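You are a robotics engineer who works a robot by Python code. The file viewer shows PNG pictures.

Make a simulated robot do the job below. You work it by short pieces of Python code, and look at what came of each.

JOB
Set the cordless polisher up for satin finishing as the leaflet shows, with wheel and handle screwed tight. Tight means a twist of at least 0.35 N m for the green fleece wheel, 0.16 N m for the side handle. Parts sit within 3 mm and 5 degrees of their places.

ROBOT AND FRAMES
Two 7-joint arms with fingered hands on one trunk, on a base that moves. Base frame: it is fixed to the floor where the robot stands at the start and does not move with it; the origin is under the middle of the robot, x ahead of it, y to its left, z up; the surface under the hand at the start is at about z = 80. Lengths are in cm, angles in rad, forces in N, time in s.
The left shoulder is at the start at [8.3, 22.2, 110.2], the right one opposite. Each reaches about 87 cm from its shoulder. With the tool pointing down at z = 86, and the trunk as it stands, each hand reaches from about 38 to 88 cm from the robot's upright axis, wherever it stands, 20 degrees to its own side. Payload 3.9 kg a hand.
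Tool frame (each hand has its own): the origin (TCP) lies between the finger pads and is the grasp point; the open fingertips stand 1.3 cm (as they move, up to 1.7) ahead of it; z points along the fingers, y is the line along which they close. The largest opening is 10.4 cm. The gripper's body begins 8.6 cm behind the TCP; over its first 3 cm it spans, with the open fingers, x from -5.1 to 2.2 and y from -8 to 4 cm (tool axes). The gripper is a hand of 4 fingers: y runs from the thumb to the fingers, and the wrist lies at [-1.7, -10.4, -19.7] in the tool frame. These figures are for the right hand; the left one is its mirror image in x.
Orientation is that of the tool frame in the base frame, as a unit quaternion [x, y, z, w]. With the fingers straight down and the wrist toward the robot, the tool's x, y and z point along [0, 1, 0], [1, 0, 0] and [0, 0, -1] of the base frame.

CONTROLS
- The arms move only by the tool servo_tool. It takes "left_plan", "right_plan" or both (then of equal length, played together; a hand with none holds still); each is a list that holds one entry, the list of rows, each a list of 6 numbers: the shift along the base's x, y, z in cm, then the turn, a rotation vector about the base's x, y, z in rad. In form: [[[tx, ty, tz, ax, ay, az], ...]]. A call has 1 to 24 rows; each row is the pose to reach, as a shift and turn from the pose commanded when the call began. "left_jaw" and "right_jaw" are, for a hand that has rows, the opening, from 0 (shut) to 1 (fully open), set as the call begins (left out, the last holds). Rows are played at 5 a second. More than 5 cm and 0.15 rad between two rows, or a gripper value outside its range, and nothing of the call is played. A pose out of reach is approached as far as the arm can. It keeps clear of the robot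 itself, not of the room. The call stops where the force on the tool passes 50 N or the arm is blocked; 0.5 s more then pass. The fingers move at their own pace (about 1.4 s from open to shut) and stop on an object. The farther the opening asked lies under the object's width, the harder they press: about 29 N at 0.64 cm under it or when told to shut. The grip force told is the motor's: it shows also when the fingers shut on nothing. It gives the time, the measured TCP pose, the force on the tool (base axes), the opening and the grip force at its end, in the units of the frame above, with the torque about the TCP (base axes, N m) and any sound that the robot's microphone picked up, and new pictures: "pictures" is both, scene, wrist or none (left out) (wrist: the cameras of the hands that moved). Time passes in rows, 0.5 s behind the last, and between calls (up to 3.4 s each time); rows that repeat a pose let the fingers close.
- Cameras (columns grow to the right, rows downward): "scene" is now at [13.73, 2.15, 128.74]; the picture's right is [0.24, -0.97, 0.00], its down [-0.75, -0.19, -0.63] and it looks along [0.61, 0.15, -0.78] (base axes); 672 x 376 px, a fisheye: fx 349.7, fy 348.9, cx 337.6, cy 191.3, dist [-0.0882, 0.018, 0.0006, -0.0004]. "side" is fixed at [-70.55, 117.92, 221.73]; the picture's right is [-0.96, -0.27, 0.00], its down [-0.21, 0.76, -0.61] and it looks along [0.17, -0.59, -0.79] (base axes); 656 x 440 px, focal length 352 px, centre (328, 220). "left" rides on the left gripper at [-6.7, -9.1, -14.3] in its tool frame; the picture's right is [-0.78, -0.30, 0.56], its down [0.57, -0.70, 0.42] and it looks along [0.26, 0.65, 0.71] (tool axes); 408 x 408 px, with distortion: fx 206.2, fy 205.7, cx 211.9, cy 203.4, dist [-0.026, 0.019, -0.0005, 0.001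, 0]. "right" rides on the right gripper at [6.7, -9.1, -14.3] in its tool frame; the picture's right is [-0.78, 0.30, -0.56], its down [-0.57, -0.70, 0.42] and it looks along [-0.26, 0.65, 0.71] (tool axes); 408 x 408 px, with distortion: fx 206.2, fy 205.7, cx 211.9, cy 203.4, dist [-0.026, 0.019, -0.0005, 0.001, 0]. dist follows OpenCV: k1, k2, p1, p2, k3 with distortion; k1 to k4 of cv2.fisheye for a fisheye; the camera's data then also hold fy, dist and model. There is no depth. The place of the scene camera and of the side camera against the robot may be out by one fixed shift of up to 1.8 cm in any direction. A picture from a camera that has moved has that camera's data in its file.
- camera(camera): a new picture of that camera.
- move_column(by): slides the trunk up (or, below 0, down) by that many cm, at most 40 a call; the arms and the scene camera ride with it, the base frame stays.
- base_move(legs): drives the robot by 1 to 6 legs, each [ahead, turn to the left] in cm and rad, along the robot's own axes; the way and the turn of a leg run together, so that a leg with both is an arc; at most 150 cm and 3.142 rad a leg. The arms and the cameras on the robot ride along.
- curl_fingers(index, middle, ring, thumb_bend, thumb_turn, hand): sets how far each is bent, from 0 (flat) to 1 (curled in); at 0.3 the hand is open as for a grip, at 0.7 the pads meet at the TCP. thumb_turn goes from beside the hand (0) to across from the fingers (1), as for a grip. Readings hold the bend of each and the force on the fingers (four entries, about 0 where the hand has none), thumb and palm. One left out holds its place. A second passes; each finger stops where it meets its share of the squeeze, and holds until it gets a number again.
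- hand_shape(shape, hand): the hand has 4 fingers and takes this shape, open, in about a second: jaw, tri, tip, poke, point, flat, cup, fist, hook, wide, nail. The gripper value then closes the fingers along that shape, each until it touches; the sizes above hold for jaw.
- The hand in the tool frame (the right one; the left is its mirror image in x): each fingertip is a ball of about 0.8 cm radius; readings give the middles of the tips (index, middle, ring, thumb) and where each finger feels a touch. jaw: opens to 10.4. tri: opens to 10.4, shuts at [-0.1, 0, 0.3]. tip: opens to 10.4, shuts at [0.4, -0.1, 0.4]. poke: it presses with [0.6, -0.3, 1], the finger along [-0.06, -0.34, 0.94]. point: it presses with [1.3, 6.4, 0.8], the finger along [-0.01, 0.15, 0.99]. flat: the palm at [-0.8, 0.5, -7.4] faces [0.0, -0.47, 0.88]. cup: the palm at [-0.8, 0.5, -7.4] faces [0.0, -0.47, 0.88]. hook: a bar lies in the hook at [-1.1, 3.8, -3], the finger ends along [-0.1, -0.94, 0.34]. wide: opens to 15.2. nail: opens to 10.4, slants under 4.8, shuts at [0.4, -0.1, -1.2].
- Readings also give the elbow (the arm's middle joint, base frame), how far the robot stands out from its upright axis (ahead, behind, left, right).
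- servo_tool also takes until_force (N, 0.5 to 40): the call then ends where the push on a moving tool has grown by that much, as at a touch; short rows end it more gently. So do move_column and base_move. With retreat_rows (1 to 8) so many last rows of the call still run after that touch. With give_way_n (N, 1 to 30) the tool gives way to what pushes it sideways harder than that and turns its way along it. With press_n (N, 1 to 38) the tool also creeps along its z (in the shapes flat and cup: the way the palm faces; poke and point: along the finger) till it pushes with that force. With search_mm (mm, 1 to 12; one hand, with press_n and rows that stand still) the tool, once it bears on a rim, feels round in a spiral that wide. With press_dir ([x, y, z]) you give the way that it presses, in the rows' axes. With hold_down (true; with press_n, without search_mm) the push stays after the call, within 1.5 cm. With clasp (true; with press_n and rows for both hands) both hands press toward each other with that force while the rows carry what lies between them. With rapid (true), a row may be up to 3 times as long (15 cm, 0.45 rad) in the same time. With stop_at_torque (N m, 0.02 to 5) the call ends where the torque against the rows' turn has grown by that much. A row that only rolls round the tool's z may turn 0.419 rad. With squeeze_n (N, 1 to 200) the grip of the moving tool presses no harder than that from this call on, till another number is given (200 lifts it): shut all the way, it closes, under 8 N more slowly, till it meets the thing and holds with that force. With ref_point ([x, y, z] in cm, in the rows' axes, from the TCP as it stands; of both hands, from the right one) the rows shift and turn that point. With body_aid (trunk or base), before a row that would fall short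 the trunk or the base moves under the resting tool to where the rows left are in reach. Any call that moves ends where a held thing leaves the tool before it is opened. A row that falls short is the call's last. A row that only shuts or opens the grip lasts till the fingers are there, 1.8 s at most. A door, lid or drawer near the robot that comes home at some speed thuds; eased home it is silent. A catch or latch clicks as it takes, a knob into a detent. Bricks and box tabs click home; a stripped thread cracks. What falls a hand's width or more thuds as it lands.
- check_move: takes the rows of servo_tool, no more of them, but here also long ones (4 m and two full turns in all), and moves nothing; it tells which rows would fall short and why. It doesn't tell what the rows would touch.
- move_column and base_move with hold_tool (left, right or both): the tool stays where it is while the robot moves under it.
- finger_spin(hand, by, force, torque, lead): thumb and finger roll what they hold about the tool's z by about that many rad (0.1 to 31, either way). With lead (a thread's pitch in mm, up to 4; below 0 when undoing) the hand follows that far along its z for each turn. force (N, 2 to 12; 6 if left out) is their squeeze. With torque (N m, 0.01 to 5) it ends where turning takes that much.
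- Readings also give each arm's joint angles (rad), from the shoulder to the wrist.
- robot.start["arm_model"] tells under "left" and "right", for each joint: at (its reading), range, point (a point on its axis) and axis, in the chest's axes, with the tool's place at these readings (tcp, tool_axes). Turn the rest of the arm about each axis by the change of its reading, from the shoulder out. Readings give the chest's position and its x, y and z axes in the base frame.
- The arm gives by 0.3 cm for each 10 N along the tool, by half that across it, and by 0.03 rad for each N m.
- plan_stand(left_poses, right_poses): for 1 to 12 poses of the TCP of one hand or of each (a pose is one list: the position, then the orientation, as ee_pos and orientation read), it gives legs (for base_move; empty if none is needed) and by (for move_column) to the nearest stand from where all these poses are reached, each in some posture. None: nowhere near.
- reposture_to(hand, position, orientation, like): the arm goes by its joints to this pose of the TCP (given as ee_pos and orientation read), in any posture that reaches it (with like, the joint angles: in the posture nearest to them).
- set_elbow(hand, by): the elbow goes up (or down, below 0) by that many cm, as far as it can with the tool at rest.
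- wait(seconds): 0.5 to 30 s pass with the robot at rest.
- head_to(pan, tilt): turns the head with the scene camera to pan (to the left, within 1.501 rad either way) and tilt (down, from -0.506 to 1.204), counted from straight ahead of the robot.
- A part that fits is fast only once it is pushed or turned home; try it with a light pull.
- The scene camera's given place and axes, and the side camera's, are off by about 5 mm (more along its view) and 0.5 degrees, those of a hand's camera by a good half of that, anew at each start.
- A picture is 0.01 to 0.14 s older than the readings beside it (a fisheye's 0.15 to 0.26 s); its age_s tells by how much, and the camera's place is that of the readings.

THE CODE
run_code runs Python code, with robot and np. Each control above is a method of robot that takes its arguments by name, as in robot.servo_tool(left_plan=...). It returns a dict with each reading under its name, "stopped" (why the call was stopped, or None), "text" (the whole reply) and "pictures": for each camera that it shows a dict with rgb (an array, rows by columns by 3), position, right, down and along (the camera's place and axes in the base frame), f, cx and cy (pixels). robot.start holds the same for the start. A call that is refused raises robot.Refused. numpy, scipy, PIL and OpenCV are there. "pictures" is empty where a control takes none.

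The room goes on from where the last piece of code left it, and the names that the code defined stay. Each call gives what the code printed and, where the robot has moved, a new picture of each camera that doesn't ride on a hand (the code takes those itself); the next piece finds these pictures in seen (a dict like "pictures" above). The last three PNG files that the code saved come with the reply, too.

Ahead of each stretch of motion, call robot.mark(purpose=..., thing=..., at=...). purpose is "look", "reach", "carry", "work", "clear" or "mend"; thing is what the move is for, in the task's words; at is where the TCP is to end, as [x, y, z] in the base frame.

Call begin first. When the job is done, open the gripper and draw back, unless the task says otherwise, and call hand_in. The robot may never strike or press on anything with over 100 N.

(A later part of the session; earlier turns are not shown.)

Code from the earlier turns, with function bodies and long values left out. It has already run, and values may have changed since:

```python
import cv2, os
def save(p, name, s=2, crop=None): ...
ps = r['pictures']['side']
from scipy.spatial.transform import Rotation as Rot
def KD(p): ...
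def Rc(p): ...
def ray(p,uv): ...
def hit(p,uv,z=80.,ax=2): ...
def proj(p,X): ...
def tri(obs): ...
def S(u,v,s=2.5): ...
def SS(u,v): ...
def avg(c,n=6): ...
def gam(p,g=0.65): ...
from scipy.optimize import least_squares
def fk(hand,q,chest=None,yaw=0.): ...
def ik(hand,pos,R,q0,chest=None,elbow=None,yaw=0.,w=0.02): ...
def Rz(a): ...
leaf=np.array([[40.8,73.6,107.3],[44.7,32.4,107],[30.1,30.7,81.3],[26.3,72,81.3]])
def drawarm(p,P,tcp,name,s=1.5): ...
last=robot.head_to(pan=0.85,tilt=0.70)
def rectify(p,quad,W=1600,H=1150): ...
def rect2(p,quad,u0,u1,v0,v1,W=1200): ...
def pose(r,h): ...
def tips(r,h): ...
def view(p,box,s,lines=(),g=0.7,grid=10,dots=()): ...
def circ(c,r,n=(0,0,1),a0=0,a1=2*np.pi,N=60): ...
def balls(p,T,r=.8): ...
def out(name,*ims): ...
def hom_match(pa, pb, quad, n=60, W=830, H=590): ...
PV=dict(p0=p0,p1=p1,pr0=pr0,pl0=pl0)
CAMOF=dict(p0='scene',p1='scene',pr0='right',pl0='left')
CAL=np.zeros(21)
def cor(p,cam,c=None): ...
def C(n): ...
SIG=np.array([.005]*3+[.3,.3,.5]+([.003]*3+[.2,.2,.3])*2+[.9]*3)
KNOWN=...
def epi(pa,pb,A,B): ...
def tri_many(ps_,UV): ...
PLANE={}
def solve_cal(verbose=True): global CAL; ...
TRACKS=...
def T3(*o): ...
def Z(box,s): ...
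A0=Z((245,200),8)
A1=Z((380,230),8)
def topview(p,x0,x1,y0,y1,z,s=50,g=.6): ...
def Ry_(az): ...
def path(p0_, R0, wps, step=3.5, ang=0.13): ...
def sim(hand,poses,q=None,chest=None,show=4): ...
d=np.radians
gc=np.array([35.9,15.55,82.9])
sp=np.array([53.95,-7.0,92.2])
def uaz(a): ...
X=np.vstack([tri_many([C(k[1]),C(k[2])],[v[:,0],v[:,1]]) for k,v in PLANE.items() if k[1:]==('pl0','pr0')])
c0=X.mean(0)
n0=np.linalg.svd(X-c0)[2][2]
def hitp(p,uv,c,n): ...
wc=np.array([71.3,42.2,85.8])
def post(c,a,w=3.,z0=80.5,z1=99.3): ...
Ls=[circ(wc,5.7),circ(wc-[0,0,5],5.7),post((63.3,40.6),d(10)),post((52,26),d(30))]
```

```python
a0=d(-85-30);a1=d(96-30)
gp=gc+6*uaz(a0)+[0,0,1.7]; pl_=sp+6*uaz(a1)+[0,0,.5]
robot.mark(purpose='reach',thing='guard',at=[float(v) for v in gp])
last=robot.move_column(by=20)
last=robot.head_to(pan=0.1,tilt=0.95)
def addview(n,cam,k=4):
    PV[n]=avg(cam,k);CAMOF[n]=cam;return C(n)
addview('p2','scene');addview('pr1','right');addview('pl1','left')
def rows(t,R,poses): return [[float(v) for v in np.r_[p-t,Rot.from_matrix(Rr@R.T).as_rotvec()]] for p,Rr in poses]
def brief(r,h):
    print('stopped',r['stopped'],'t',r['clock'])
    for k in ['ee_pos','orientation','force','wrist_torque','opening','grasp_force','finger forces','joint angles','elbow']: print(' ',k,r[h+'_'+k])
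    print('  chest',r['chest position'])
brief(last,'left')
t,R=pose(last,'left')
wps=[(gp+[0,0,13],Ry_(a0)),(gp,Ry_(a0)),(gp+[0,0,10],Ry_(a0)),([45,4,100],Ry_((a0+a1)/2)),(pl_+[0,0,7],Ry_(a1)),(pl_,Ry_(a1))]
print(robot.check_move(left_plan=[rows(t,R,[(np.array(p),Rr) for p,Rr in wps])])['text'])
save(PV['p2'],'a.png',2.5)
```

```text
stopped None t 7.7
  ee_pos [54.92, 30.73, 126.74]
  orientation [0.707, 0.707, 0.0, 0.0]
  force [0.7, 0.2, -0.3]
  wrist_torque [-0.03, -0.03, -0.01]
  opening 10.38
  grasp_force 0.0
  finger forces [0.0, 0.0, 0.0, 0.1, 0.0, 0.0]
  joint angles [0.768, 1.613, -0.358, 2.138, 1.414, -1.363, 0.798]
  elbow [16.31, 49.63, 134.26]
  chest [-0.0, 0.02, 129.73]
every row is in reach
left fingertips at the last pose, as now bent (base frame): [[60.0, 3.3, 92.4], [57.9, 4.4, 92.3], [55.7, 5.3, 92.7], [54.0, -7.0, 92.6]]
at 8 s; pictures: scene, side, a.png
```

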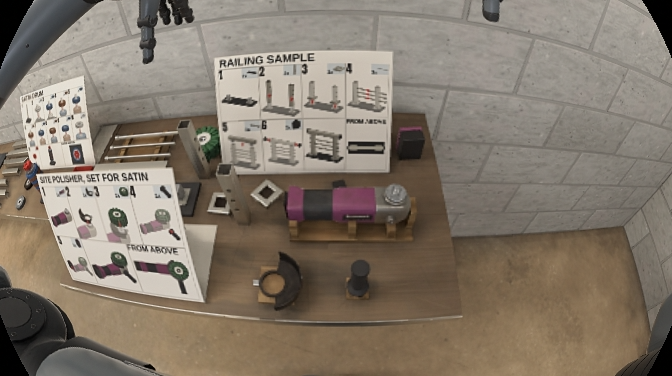

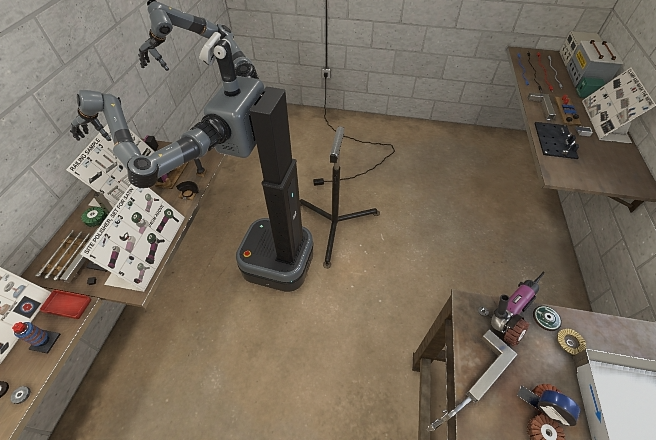

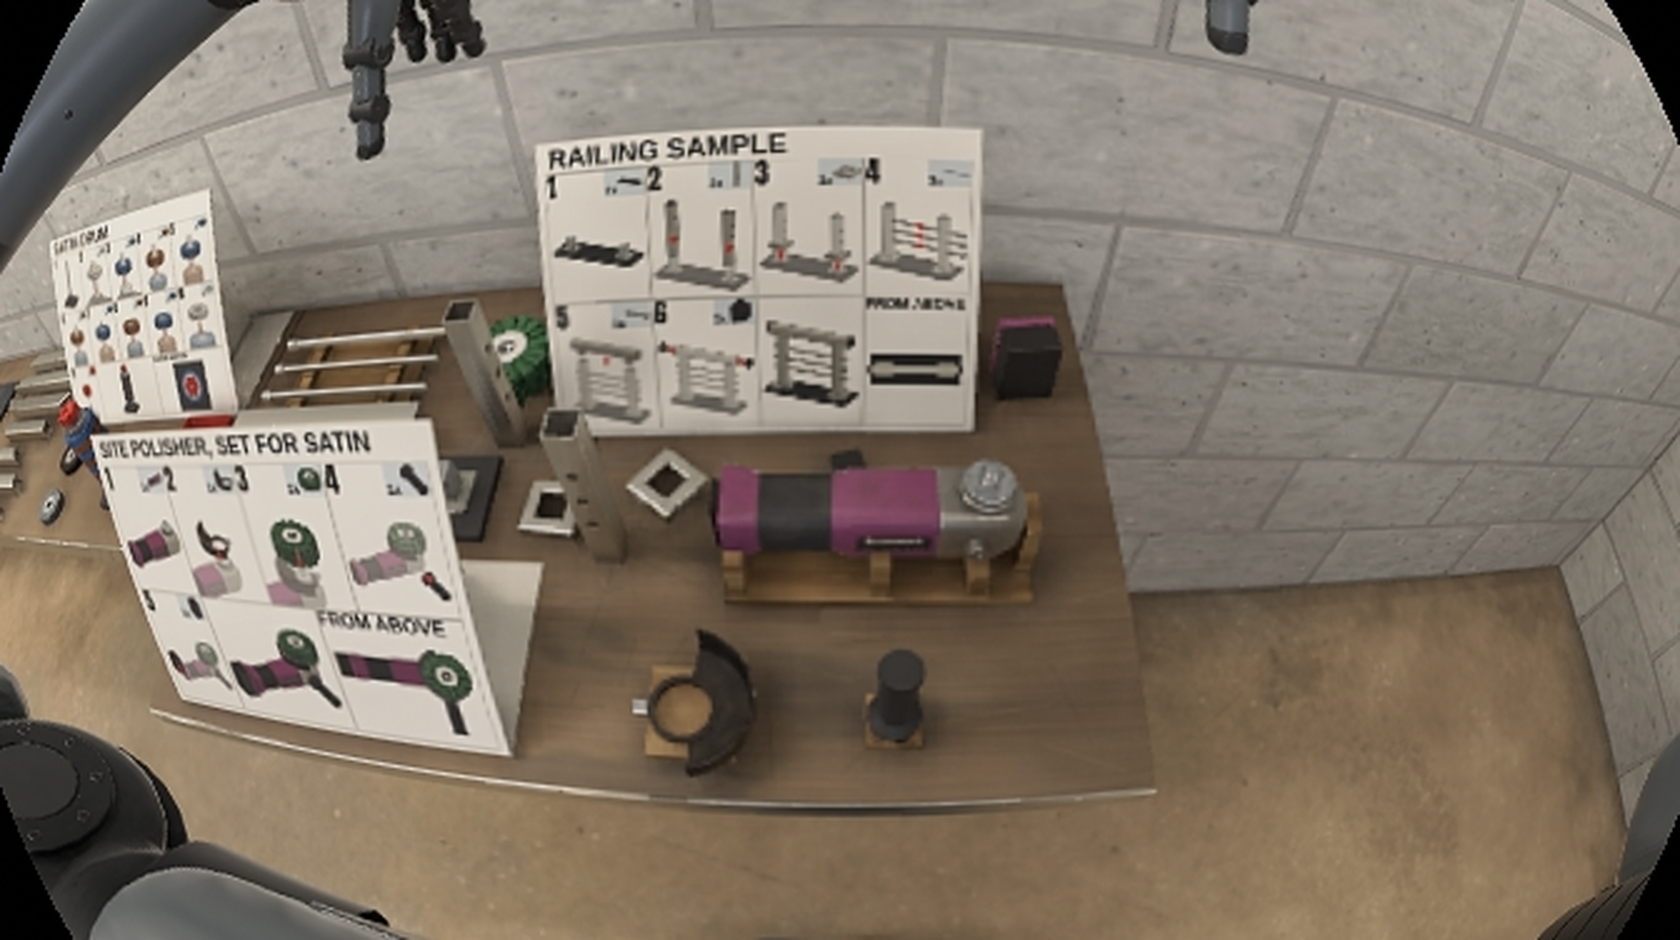

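```python
from scipy.interpolate import PchipInterpolator
def smooth(t,R,wps,step=4.2,ang=.135,ease=True):
    P=np.array([t]+[w[0] for w in wps],float); Rs=[R]+[w[1] for w in wps]
    rv=[Rot.from_matrix(Rs[i+1]@Rs[i].T).as_rotvec() for i in range(len(wps))]
    seg=[max(np.linalg.norm(P[i+1]-P[i])/step,np.linalg.norm(rv[i])/ang,1e-3) for i in range(len(wps))]
    s=np.r_[0,np.cumsum(seg)]; f=PchipInterpolator(s,P)
    n=max(2,int(np.ceil(s[-1]))+(1 if ease else 0))
    while True:
        w=np.ones(n)
        if ease and n>2: w[0]=.55;w[-1]=.45
        u=np.cumsum(w)/w.sum()*s[-1]; o=[]
        for x in u:
            i=min(np.searchsorted(s,x-1e-9)-1,len(wps)-1); i=max(i,0)
            o.append((f(x),Rot.from_rotvec(rv[i]*(x-s[i])/seg[i]).as_matrix()@Rs[i]))
        pp=np.array([t]+[q[0] for q in o])
        if np.linalg.norm(np.diff(pp,axis=0),axis=1).max()<min(4.9,step*1.17): return o
        n+=1
CMD={}
def cmd(h):
    t,R=pose(last,h)
    if h in CMD and np.linalg.norm(CMD[h][0]-t)<.25 and Rot.from_matrix(CMD[h][1]@R.T).magnitude()<.015: return CMD[h]
    return t,R
def play(h,poses,jaw=None,quiet=False,**kw):
    global last
    for i in range(0,len(poses),24):
        t,R=cmd(h) if i==0 else poses[i-1]
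        a={h+'_plan':[rows(t,R,poses[i:i+24])]}
        if jaw is not None and i==0: a[h+'_jaw']=jaw
        last=robot.servo_tool(**a,**kw)
        if last['stopped']: CMD.pop(h,None); break
        CMD[h]=poses[i:i+24][-1]
    if not quiet: brief(last,h); extra(last)
    return last
def extra(r):
    for l in r['text'].split('\n'):
        if not any(l.startswith(k) for k in ['clock','left_','right_','trunk travel','robot x','stands out','chest ','head pan']): print('  >>',l)
def go(h,wps,jaw=None,step=4.2,ang=.135,**kw):
    t,R=cmd(h); return play(h,smooth(t,R,[(np.array(p,float),Rr) for p,Rr in wps],step,ang),jaw,**kw)
go('left',[(gp+[3,4,19],Ry_(d(-85))),(gp+[0,0,8],Ry_(a0))],jaw=0.3)
addview('pl2','left')
def guard_lines(c,psi,Rm=np.eye(3),ri=2.3,ro=2.85,rw=6.1,hw=2.6,half=d(83)):
    z=np.array([0,0,1.])
    L=[circ([0,0,0],ri),circ([0,0,0],ro),circ(z*hw,rw,a0=psi-half,a1=psi+half),circ([0,0,0],rw,a0=psi-half,a1=psi+half),np.array([ro*uaz(psi-half),rw*uaz(psi-half),rw*uaz(psi-half)+z*hw]),np.array([ro*uaz(psi+half),rw*uaz(psi+half),rw*uaz(psi+half)+z*hw]),np.array([-ro*uaz(psi),-4.1*uaz(psi)])]
    return [l@Rm.T+c for l in L]
out('a.png',view(C('pl2'),(0,0,408,408),3,guard_lines(gc,d(-85)),grid=20))
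```

```text
stopped None t 11.0
  ee_pos [34.06, 11.62, 97.17]
  orientation [0.993, -0.116, -0.001, -0.002]
  force [-0.5, 0.8, 0.5]
  wrist_torque [-0.01, -0.02, 0.01]
  opening 3.1
  grasp_force 0.1
  finger forces [0.0, 0.0, 0.0, 0.1, 0.1, 0.0]
  joint angles [-1.168, 2.555, 0.885, 2.26, 2.532, -0.433, -1.311]
  elbow [24.18, 40.3, 142.75]
  chest [-0.06, -0.01, 129.59]
  >> left hand out of reach, approached as far as the arm can: row 14 (row 14: joint 1, 2 at its end (1 is at the shoulder); short by 0.3 cm and 0.017 rad)
  >> left joints allow a turn about the tool's z of: [0.0, -0.175]
at 11 s; pictures: scene, side, a.png
```

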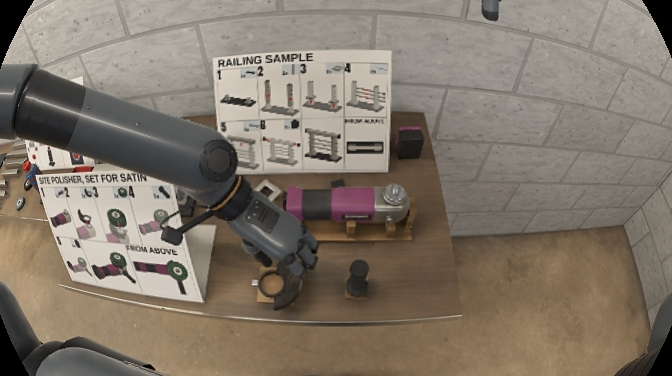

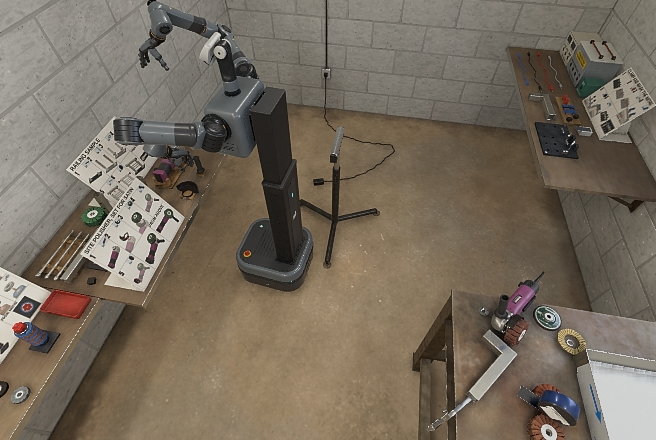

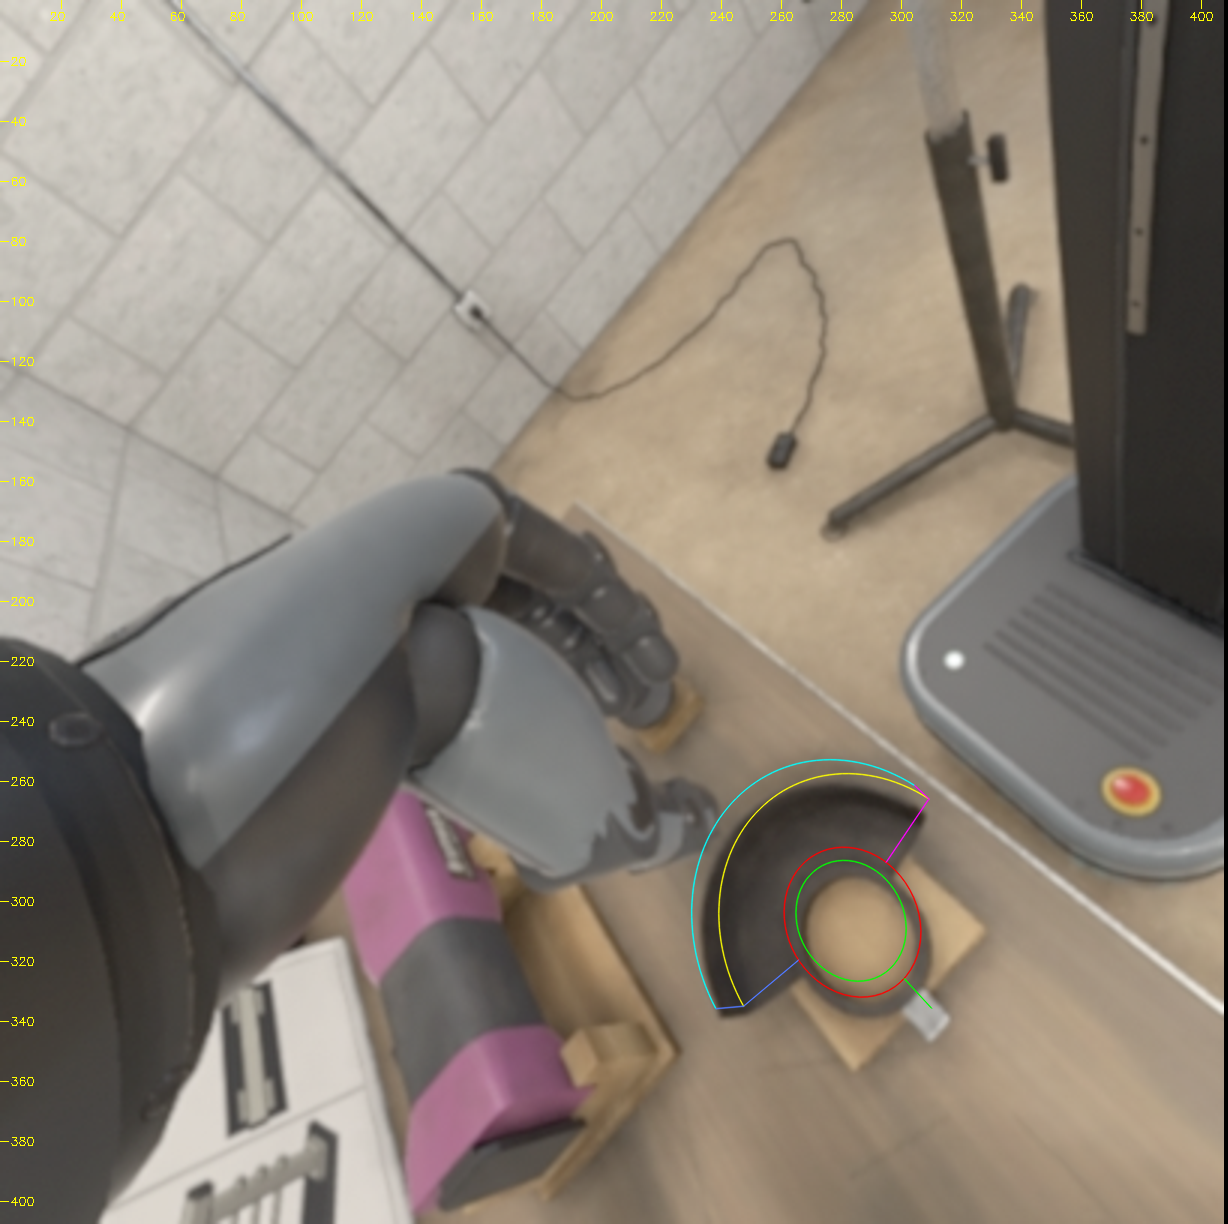

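```python
last=robot.set_elbow(hand='left',by=-20); brief(last,'left'); extra(last); CMD.pop('left',None)
addview('pl2','left')
out('a.png',view(PV['pl2'],(200,240,340,380),8))
out('b.png',view(PV['p2'],(245,235,385,320),9))
out('c.png',view(PV['pl2'],(100,250,240,408),8))
```

```text
stopped None t 11.7
  ee_pos [34.1, 11.62, 97.18]
  orientation [0.993, -0.115, -0.001, -0.002]
  force [0.6, -0.6, 0.2]
  wrist_torque [0.01, -0.02, 0.04]
  opening 3.1
  grasp_force 0.2
  finger forces [0.0, 0.0, 0.1, 0.0, 0.0, 0.1]
  joint angles [-1.166, 2.553, 0.885, 2.26, 2.532, -0.431, -1.311]
  elbow [23.93, 40.34, 142.98]
  chest [-0.02, -0.04, 129.59]
  >> left hand out of reach, approached as far as the arm can: row 1
at 12 s; pictures: scene, side, a.png, b.png, c.png
```

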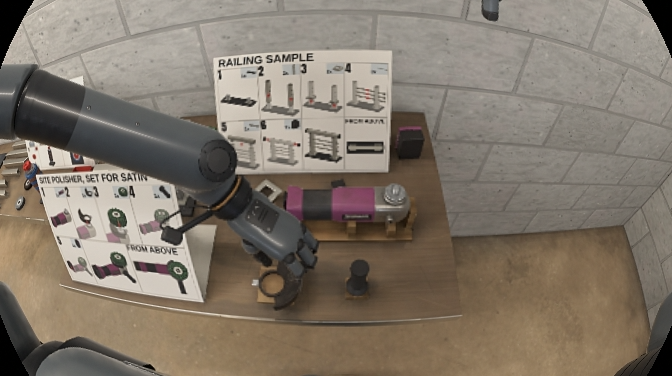

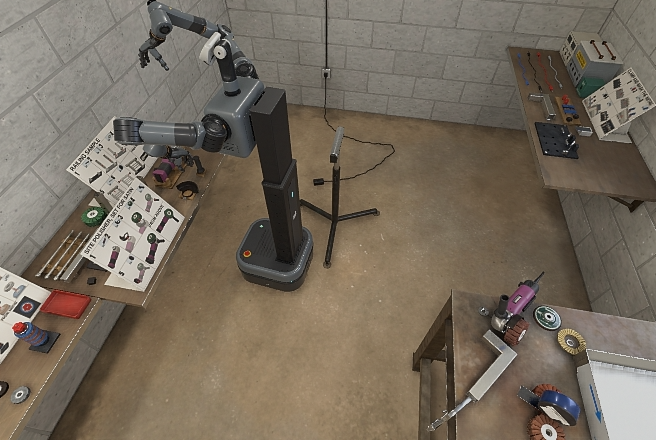

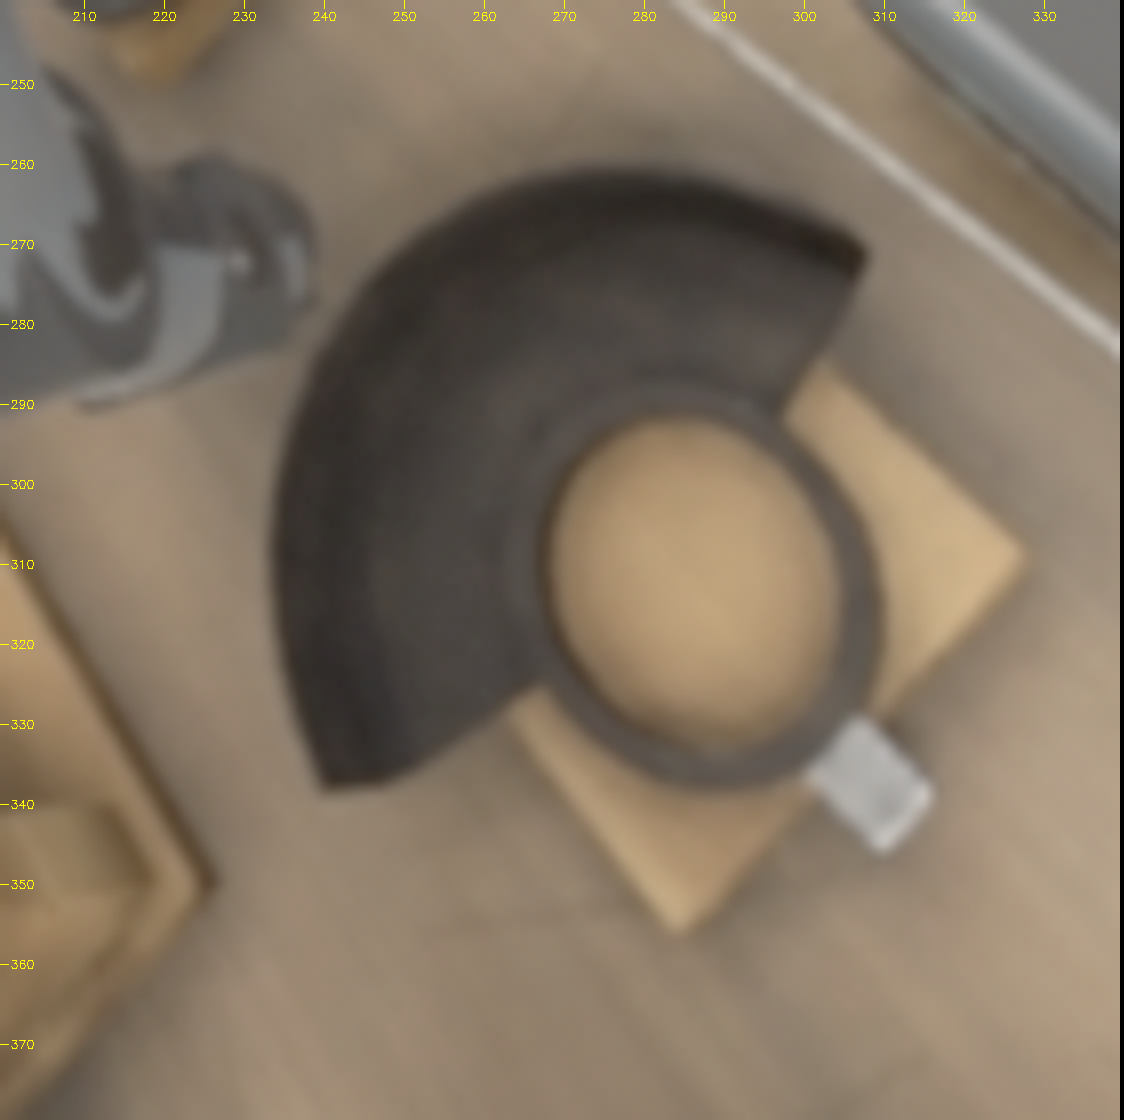

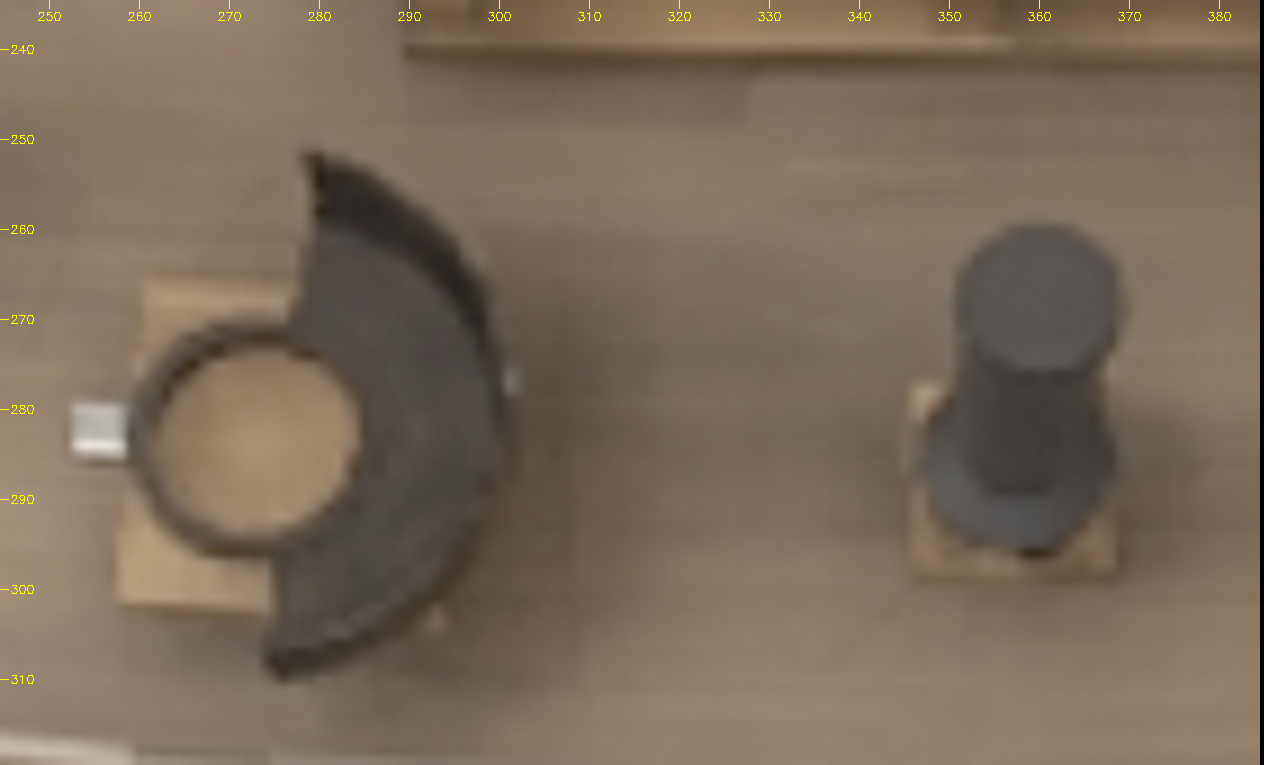

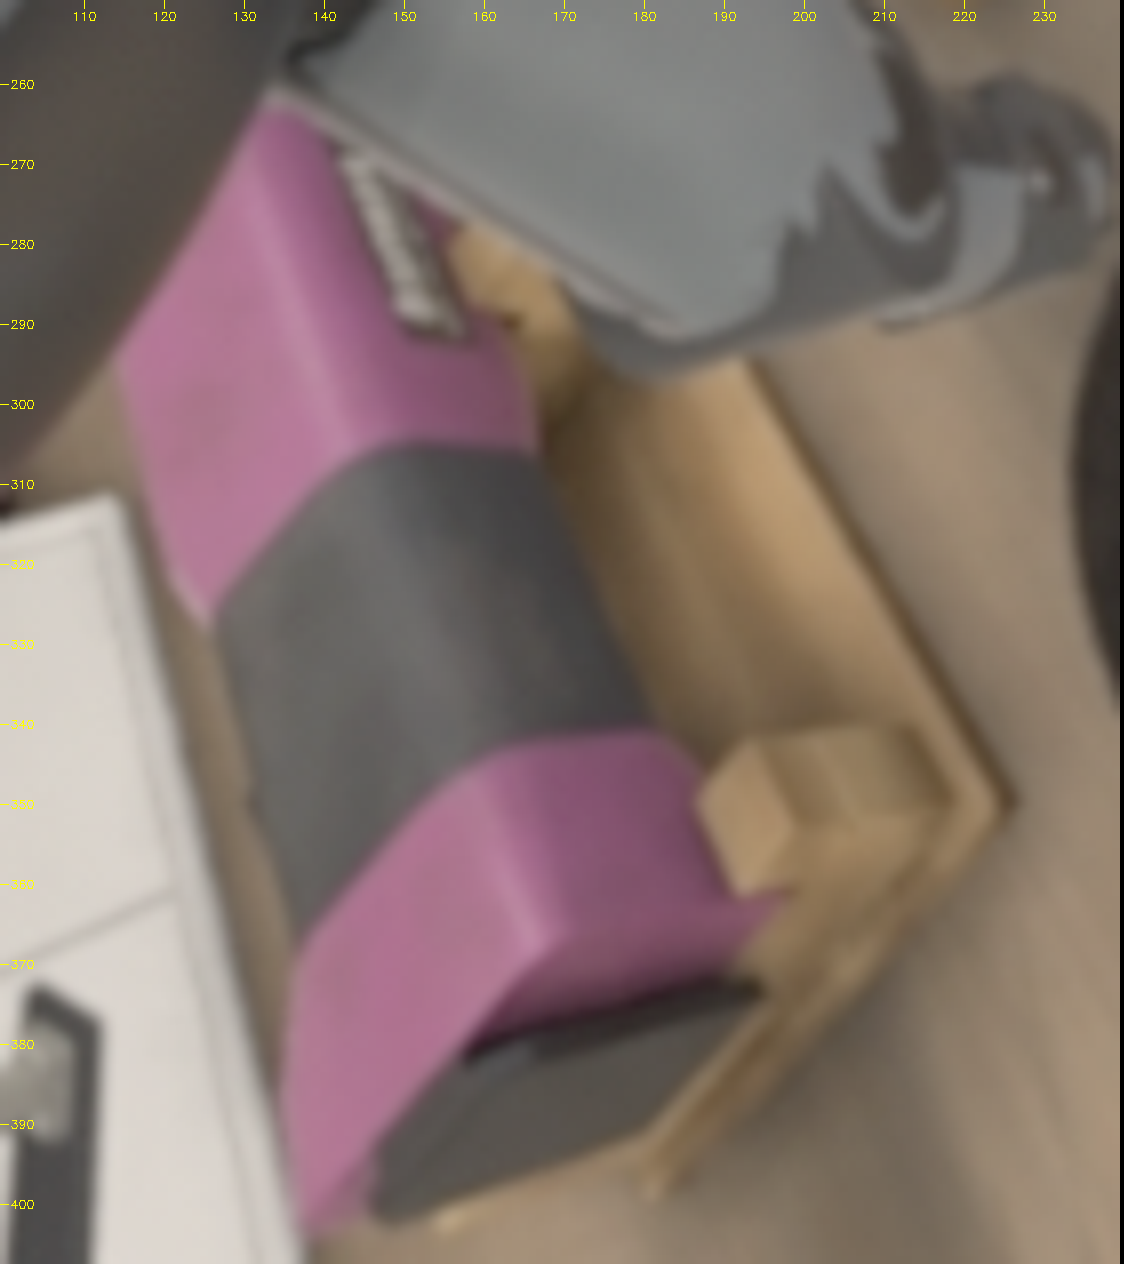

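```python
B2=Z((200,240),8);B3=Z((245,235),9)
TRACKS+=[[('p0',A0(108,603)),('p1',A1(61,912)),('p2',B3(116,603)),('pl2',B2(1027,553))],
[('p0',A0(203,258)),('p1',A1(303,646)),('p2',B3(143,280)),('pl2',B2(678,938))],
[('p0',A0(124,402)),('p1',A1(173,740)),('p2',B3(99,424)),('pl2',B2(868,783))],
[('p0',A0(408,100)),('p1',A1(562,598)),('p2',B3(302,151)),('pl2',B2(322,796))],
[('p0',A0(541,38)),('p1',A1(675,578)),('p2',B3(403,47)),('pl2',B2(198,882))]]
rail=np.array([[78.8,36.3,106.5],[83.1,-5.4,106.5],[68.3,-6.8,80.9],[63.9,34.65,80.8]])
for a,b in [('p0','p2'),('p2','pl1'),('p2','pr1'),('pr0','pr1'),('pl0','pl1'),('pr0','pl2'),('pl1','pr1')]:
    m=hom_match(PV[a],PV[b],rail,n=30); print(a,b,len(m))
    if m: PLANE['rail',a,b]=np.array(m)
for a,b in [('p1','p2')]:
    m=hom_match(PV[a],PV[b],leaf,n=30); print(a,b,len(m))
    if m: PLANE['leaf',a,b]=np.array(m)
solve_cal()
for t in TRACKS: print(T3(*t))
```

```text
p0 p2 27
p2 pl1 29
p2 pr1 29
pr0 pr1 30
pl0 pl1 28
pr0 pl2 5
pl1 pr1 26
p1 p2 29
cal/sig [ 0.17 -0.31 -0.09  0.76  1.64 -0.44 -0.49 -1.7  -0.54 -1.88  0.51 -1.07 -1.21  2.32 -1.73 -2.1  -0.72  0.28  0.56 -0.36 -0.54]
post sd [0.29 0.35 0.34 0.4  0.75 0.46 0.55 0.46 0.49 0.39 0.41 0.32 0.63 0.48 0.5  0.54 0.53 0.39 0.1  0.21 0.37]
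{('rail', 'p0', 'pr0'): 0.14, ('rail', 'p0', 'pl0'): 0.13, ('rail', 'p1', 'pr0'): 0.09, ('rail', 'p1', 'pl0'): 0.09, ('rail', 'p0', 'p1'): 0.08, ('rail', 'pl0', 'pr0'): 0.1, ('rail', 'p0', 'p2'): 0.15, ('rail', 'p2', 'pl1'): 0.24, ('rail', 'p2', 'pr1'): 0.34, ('rail', 'pr0', 'pr1'): 0.24, ('rail', 'pl0', 'pl1'): 0.09, ('rail', 'pr0', 'pl2'): 0.4, ('rail', 'pl1', 'pr1'): 0.14, ('leaf', 'p1', 'p2'): 0.12, 0: 0.33, 1: 0.2, 2: 0.46, 3: 0.25, 4: 0.31, 5: 0.26, 6: 0.2, 7: 0.28, 8: 0.12}
(array([ 49.29, -12.2 ,  81.84]), np.float64(0.6))
(array([49.74, -6.54, 88.13]), np.float64(0.2))
(array([ 92.28, -17.59,  80.94]), np.float64(0.8))
(array([49.08, 32.31, 80.13]), np.float64(0.7))
(array([32.29, 18.55, 80.64]), np.float64(0.7))
(array([40.27, 19.36, 80.77]), np.float64(0.6))
(array([36.26, 19.5 , 81.52]), np.float64(0.6))
(array([42.71, 15.39, 84.22]), np.float64(0.8))
(array([47.28, 14.29, 80.75]), np.float64(0.2))
at 12 s; pictures: none, as the robot has not moved
```

```python
VD={}
VS=np.array([.0012]*3+[.04]*3)
def corv(n,c=None,v=None):
    q=cor(PV[n],CAMOF[n],c); v=VD.get(n,np.zeros(6)) if v is None else v
    R=np.array([q['right'],q['down'],q['along']]).T@Rot.from_rotvec(v[:3]).as_matrix()
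    q['position']=q['position']+v[3:]; q['right'],q['down'],q['along']=R.T; return q
def C(n): return corv(n)
_nc={}
def nrm(n,uv):
    p=PV[n];K,D=KD(p); pts=np.array(uv,float).reshape(-1,1,2)
    x=(cv2.fisheye.undistortPoints(pts,K,D.reshape(4,1)) if p.get('model')=='fisheye' else cv2.undistortPoints(pts,K,D)).reshape(-1,2)
    x=np.c_[x,np.ones(len(x))]; return x/np.linalg.norm(x,axis=1,keepdims=True)
def solve_cal(verbose=True):
    global CAL
    names=sorted({k[0] for k in PLANE}); base={}
    used=sorted({k[1] for k in PLANE}|{k[2] for k in PLANE}|{n for t in TRACKS for n,_ in t}|{k[0] for k in KNOWN})
    for n in names:
        Xs=np.vstack([tri_many([C(k[1]),C(k[2])],[v[:,0],v[:,1]]) for k,v in PLANE.items() if k[0]==n and np.linalg.norm(PV[k[1]]['position']-PV[k[2]]['position'])>10])
        c=np.median(Xs,0); U,s,Vt=np.linalg.svd(Xs-c,full_matrices=False); base[n]=(c,Vt)
    PN={k:(nrm(k[1],v[:,0]),nrm(k[2],v[:,1])) for k,v in PLANE.items()}
    TN=[[(n,nrm(n,uv)[0]) for n,uv in t] for t in TRACKS]
    KN=[(n,np.array(X),nrm(n,uv)[0]) for n,X,uv in KNOWN]
    R0={n:Rc(PV[n]) for n in used}; o2=21+3*len(names)
    def f(x,det=False):
        c=x[:21]*SIG; e=[x[:21],x[o2:]];D={};V={}
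        for i,n in enumerate(used):
            o={'scene':0,'left':6,'right':12}[CAMOF[n]]; v=x[o2+6*i:o2+6*i+6]*VS
            V[n]=(PV[n]['position']+R0[n]@c[o+3:o+6]+(c[18:21] if o==0 else 0)+v[3:],R0[n]@cv2.Rodrigues(c[o:o+3])[0]@cv2.Rodrigues(v[:3])[0])
        def res(n,X,b):
            y=(X-V[n][0])@V[n][1]; y=y/np.linalg.norm(y,axis=-1,keepdims=True); return ((y-b)*PV[n]['f']).ravel()
        for n,X,b in KN: e.append(res(n,X,b)/4.)
        for k,(a,b) in PN.items():
            i=21+3*names.index(k[0]); c0,Vt=base[k[0]]; nn=Vt[2]+.02*(x[i]*Vt[0]+x[i+1]*Vt[1]); c1=c0+x[i+2]*Vt[2]
            o,R=V[k[1]]; dd=a@R.T; X=o+dd*(((c1-o)@nn)/(dd@nn))[:,None]
            r=res(k[2],X,b); D[k]=r; r=r/.25; e.append(r/np.sqrt(np.sqrt(1+r*r))*.6)
        for j,t in enumerate(TN):
            A=np.zeros((3,3));b=np.zeros(3)
            for n,a in t:
                dd=V[n][1]@a;Mx=np.eye(3)-np.outer(dd,dd);A+=Mx;b+=Mx@V[n][0]
            X=np.linalg.solve(A,b); r=np.concatenate([res(n,X,a) for n,a in t]); D[j]=r; e.append(r/.5)
        return D if det else np.concatenate(e)
    s=least_squares(f,np.r_[CAL/SIG,np.zeros(3*len(names)),np.concatenate([VD.get(n,np.zeros(6))/VS for n in used])],max_nfev=15); CAL=s.x[:21]*SIG
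    for i,n in enumerate(used): VD[n]=s.x[o2+6*i:o2+6*i+6]*VS
    if verbose:
        print('cal/sig',s.x[:21]); print('post sd',np.sqrt(np.diag(np.linalg.inv(s.jac.T@s.jac)))[:21])
        print({n:round(float(np.abs(VD[n]/VS).max()),1) for n in used})
        print([round(float(np.sqrt(np.mean(r**2))),2) for k,r in f(s.x,True).items()])
solve_cal()
for t in TRACKS: print(T3(*t))
```

```text
cal/sig [ 0.02  0.84  0.58  1.07  1.11 -0.53 -0.88 -1.34  0.32 -1.69 -0.19 -1.28 -0.6   0.68 -0.82 -1.2   0.4   1.28  0.39  0.17 -0.71]
post sd [0.37 0.45 0.38 0.44 0.76 0.52 0.64 0.61 0.54 0.47 0.47 0.39 0.7  0.64 0.57 0.64 0.62 0.44 0.17 0.24 0.39]
{'p0': 0.4, 'p1': 0.9, 'p2': 0.9, 'pl0': 0.4, 'pl1': 0.4, 'pl2': 0.5, 'pr0': 0.7, 'pr1': 0.9}
[0.06, 0.13, 0.04, 0.07, 0.09, 0.06, 0.08, 0.09, 0.06, 0.04, 0.04, 0.07, 0.05, 0.08, 0.23, 0.18, 0.07, 0.25, 0.16, 0.16, 0.16, 0.26, 0.17]
(array([ 49.38, -12.22,  81.53]), np.float64(0.4))
(array([49.83, -6.53, 87.89]), np.float64(0.4))
(array([ 91.78, -17.54,  81.17]), np.float64(0.1))
(array([49.02, 32.23, 80.35]), np.float64(0.6))
(array([32.21, 18.62, 80.95]), np.float64(0.4))
(array([40.18, 19.4 , 80.99]), np.float64(0.3))
(array([36.17, 19.55, 81.79]), np.float64(0.3))
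(array([42.6 , 15.44, 84.42]), np.float64(0.6))
(array([47.18, 14.33, 80.9 ]), np.float64(0.4))
at 12 s; pictures: none, as the robot has not moved
```

```python
gc=np.array([36.45,15.9,81.9]); gpsi=d(-84.6)
GL=guard_lines(gc,gpsi,ri=2.3,ro=2.9,rw=6.25,hw=2.5)
out('a.png',view(C('pl2'),(220,245,335,365),7,GL),view(C('p0'),(250,200,330,300),8,GL))
out('b.png',view(C('p1'),(385,295,475,376),9,GL),view(C('p2'),(245,240,315,320),10,GL))
```

```text
at 12 s; pictures: a.png, b.png
```

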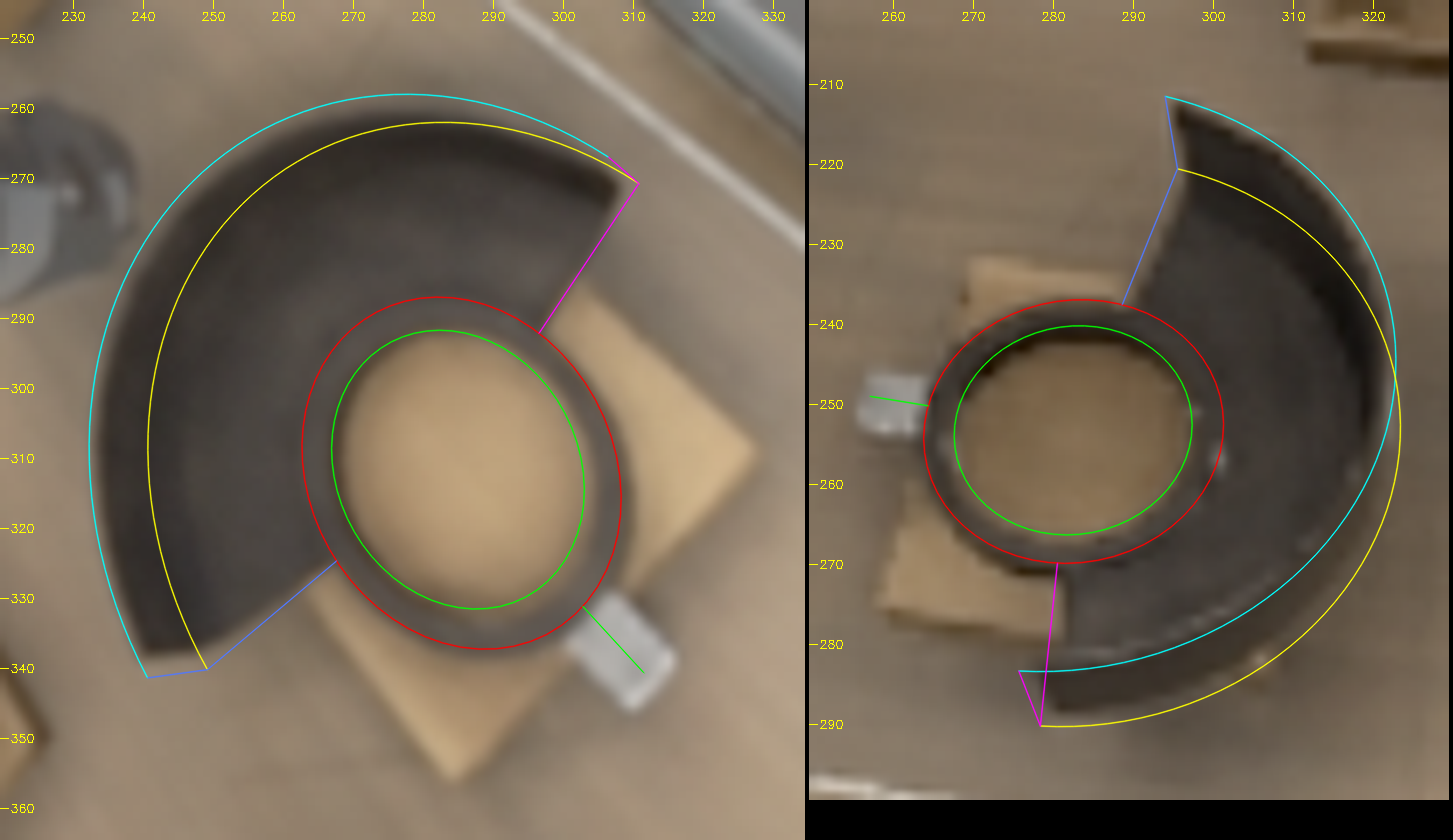

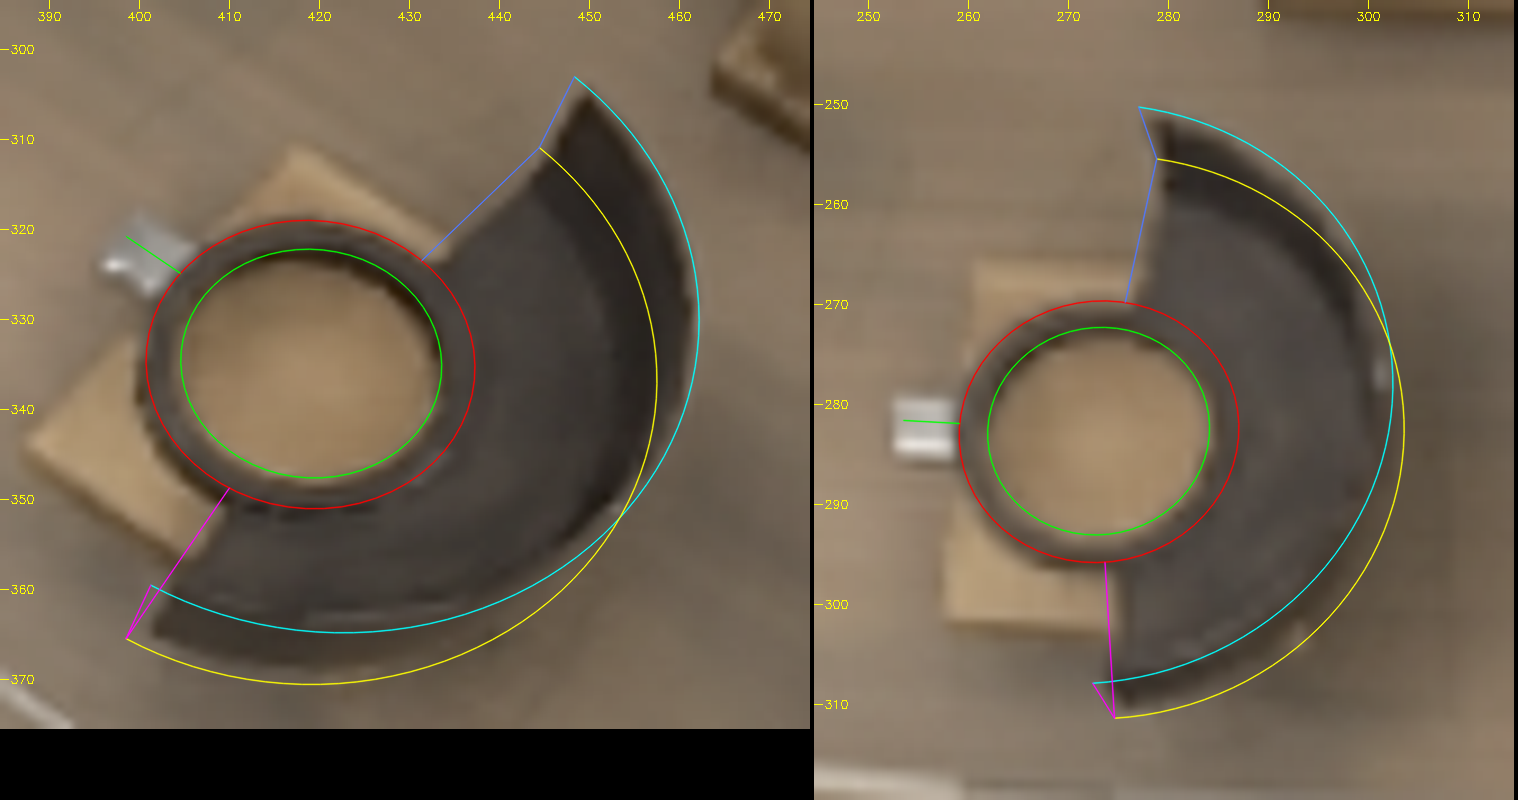

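```python
from scipy.ndimage import map_coordinates
def revolve(profile,a0,a1,N):
    a=np.linspace(a0,a1,N); pr=np.array(profile,float)
    G=np.stack([pr[:,0,None]*np.cos(a),pr[:,0,None]*np.sin(a),pr[:,1,None]+0*a],-1)  # [k,N,3]
    Q=[np.stack([G[k,:-1],G[k,1:],G[(k+1)%len(pr),1:],G[(k+1)%len(pr),:-1]],1) for k in range(len(pr))]
    cur=[G[k] for k in range(len(pr))]
    if a1-a0<6.2:
        for e in (0,-1):
            for k in range(len(pr)): cur.append(np.linspace(G[k,e],G[(k+1)%len(pr),e],9)[1:-1])
    return np.concatenate(Q),cur
def guard_model(s):
    ri,ro,hr,rw,hw,half,zp=s   # origin: ring bottom centre, shell toward +x
    q1,c1=revolve([(ri,0),(ro,0),(ro,hr),(ri,hr)],0,2*np.pi,61)
    q2,c2=revolve([(ro-.1,zp),(rw,zp),(rw,hw),(rw-.25,hw),(rw-.25,zp+.25),(ro-.1,zp+.25)],-half,half,45)
    return np.concatenate([q1,q2]),c1+c2
def sil_obs(p,Q,cur,pol=1,rng=4,excl=None,chan=None,ming=3):
    P=np.concatenate(cur); uv=proj(p,P); H,W=p['rgb'].shape[:2]
    lo=np.floor(uv.min(0)-8); S_=6; sz=((uv.max(0)+8-lo)*S_).astype(int)
    m=np.zeros((sz[1],sz[0]),np.uint8)
    for q in ((proj(p,Q.reshape(-1,3))-lo)*S_*16).reshape(-1,4,2): cv2.fillConvexPoly(m,np.round(q).astype(np.int32),255,8,4)
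    tg=np.concatenate([np.gradient(proj(p,c),axis=0) for c in cur]); nr=np.c_[-tg[:,1],tg[:,0]]; nr/=np.linalg.norm(nr,axis=1,keepdims=True)+1e-9
    def mm(x): return map_coordinates(m,((x-lo)*S_).T[::-1],order=0)>0
    a=mm(uv+nr*.35);b=mm(uv-nr*.35); nr=np.where((a&~b)[:,None],-nr,nr)
    ok=(a^b)&~mm(uv+nr*2)&mm(uv-nr*1.2)&(uv[:,0]>5)&(uv[:,1]>5)&(uv[:,0]<W-6)&(uv[:,1]<H-6)
    g=p['rgb'].astype(float).mean(2) if chan is None else chan(p['rgb'].astype(float))
    ts=np.arange(-rng,rng+.01,.1); o=[]
    for i in np.where(ok)[0]:
        if excl is not None and excl(uv[i],P[i]): continue
        pr=map_coordinates(g,(uv[i]+ts[:,None]*nr[i]).T[::-1],order=3,prefilter=False,mode='nearest')
        gr=np.gradient(pr,.1); gr=np.abs(gr) if pol==0 else gr*pol; j=gr.argmax()
        if gr[j]>ming and 1<j<len(ts)-2: o.append((i,uv[i]+ts[j]*nr[i],nr[i]))
    return o
def silfit(views,build,x0,sig,iters=(5,3,2,1.5),**kw):
    x0=np.array(x0,float);sig=np.array(sig,float);x=x0.copy()
    ex=kw.pop('excls',[None]*len(views))
    for rng in iters:
        O=[]
        for j,p in enumerate(views):
            Q,cur=build(x,j); o=sil_obs(p,Q,cur,rng=rng,excl=ex[j],**kw)
            O.append((np.array([k[0] for k in o],int),np.array([k[1] for k in o]).reshape(-1,2),np.array([k[2] for k in o]).reshape(-1,2)))
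        def f(z):
            e=[z*.5]
            for j,(p,(i,uv,nr)) in enumerate(zip(views,O)):
                if len(i): e.append(np.sum((proj(p,np.concatenate(build(x0+z*sig,j)[1])[i])-uv)*nr,1))
            return np.concatenate(e)
        s=least_squares(f,(x-x0)/sig,loss='soft_l1',f_scale=.3,max_nfev=12); x=x0+s.x*sig
    print('n',[len(o[0]) for o in O],'med res',np.median(np.abs(s.fun[len(x):])).round(2))
    return x,O
def xf(model,R,t): return model[0]@R.T+t,[c@R.T+t for c in model[1]]
def bg(x,j): return xf(guard_model(x[4:]),Rz(x[3]),x[:3])
vs=[C(n) for n in ['pl2','p0','p1','p2']]
x,O=silfit(vs,bg,[36.4,15.95,81.,gpsi,2.3,2.9,.8,5.95,3.3,d(80),.3],[.5,.5,.3,.1,.2,.2,.3,.3,.5,.1,.4])
np.set_printoptions(precision=3); print(x,np.degrees(x[[3,9]])); np.set_printoptions(precision=2)
GS=x[4:].copy(); gx=x.copy()
GL=bg(x,0)[1]
out('a.png',view(C('pl2'),(220,245,335,365),7,GL),view(C('p0'),(250,200,330,300),8,GL))
```

```text
n [175, 179, 195, 193] med res 0.21
[36.505 15.986 80.953 -1.488  2.401  2.947  0.786  6.012  3.623  1.388  0.732] [-85.26   79.505]
at 12 s; pictures: a.png
```

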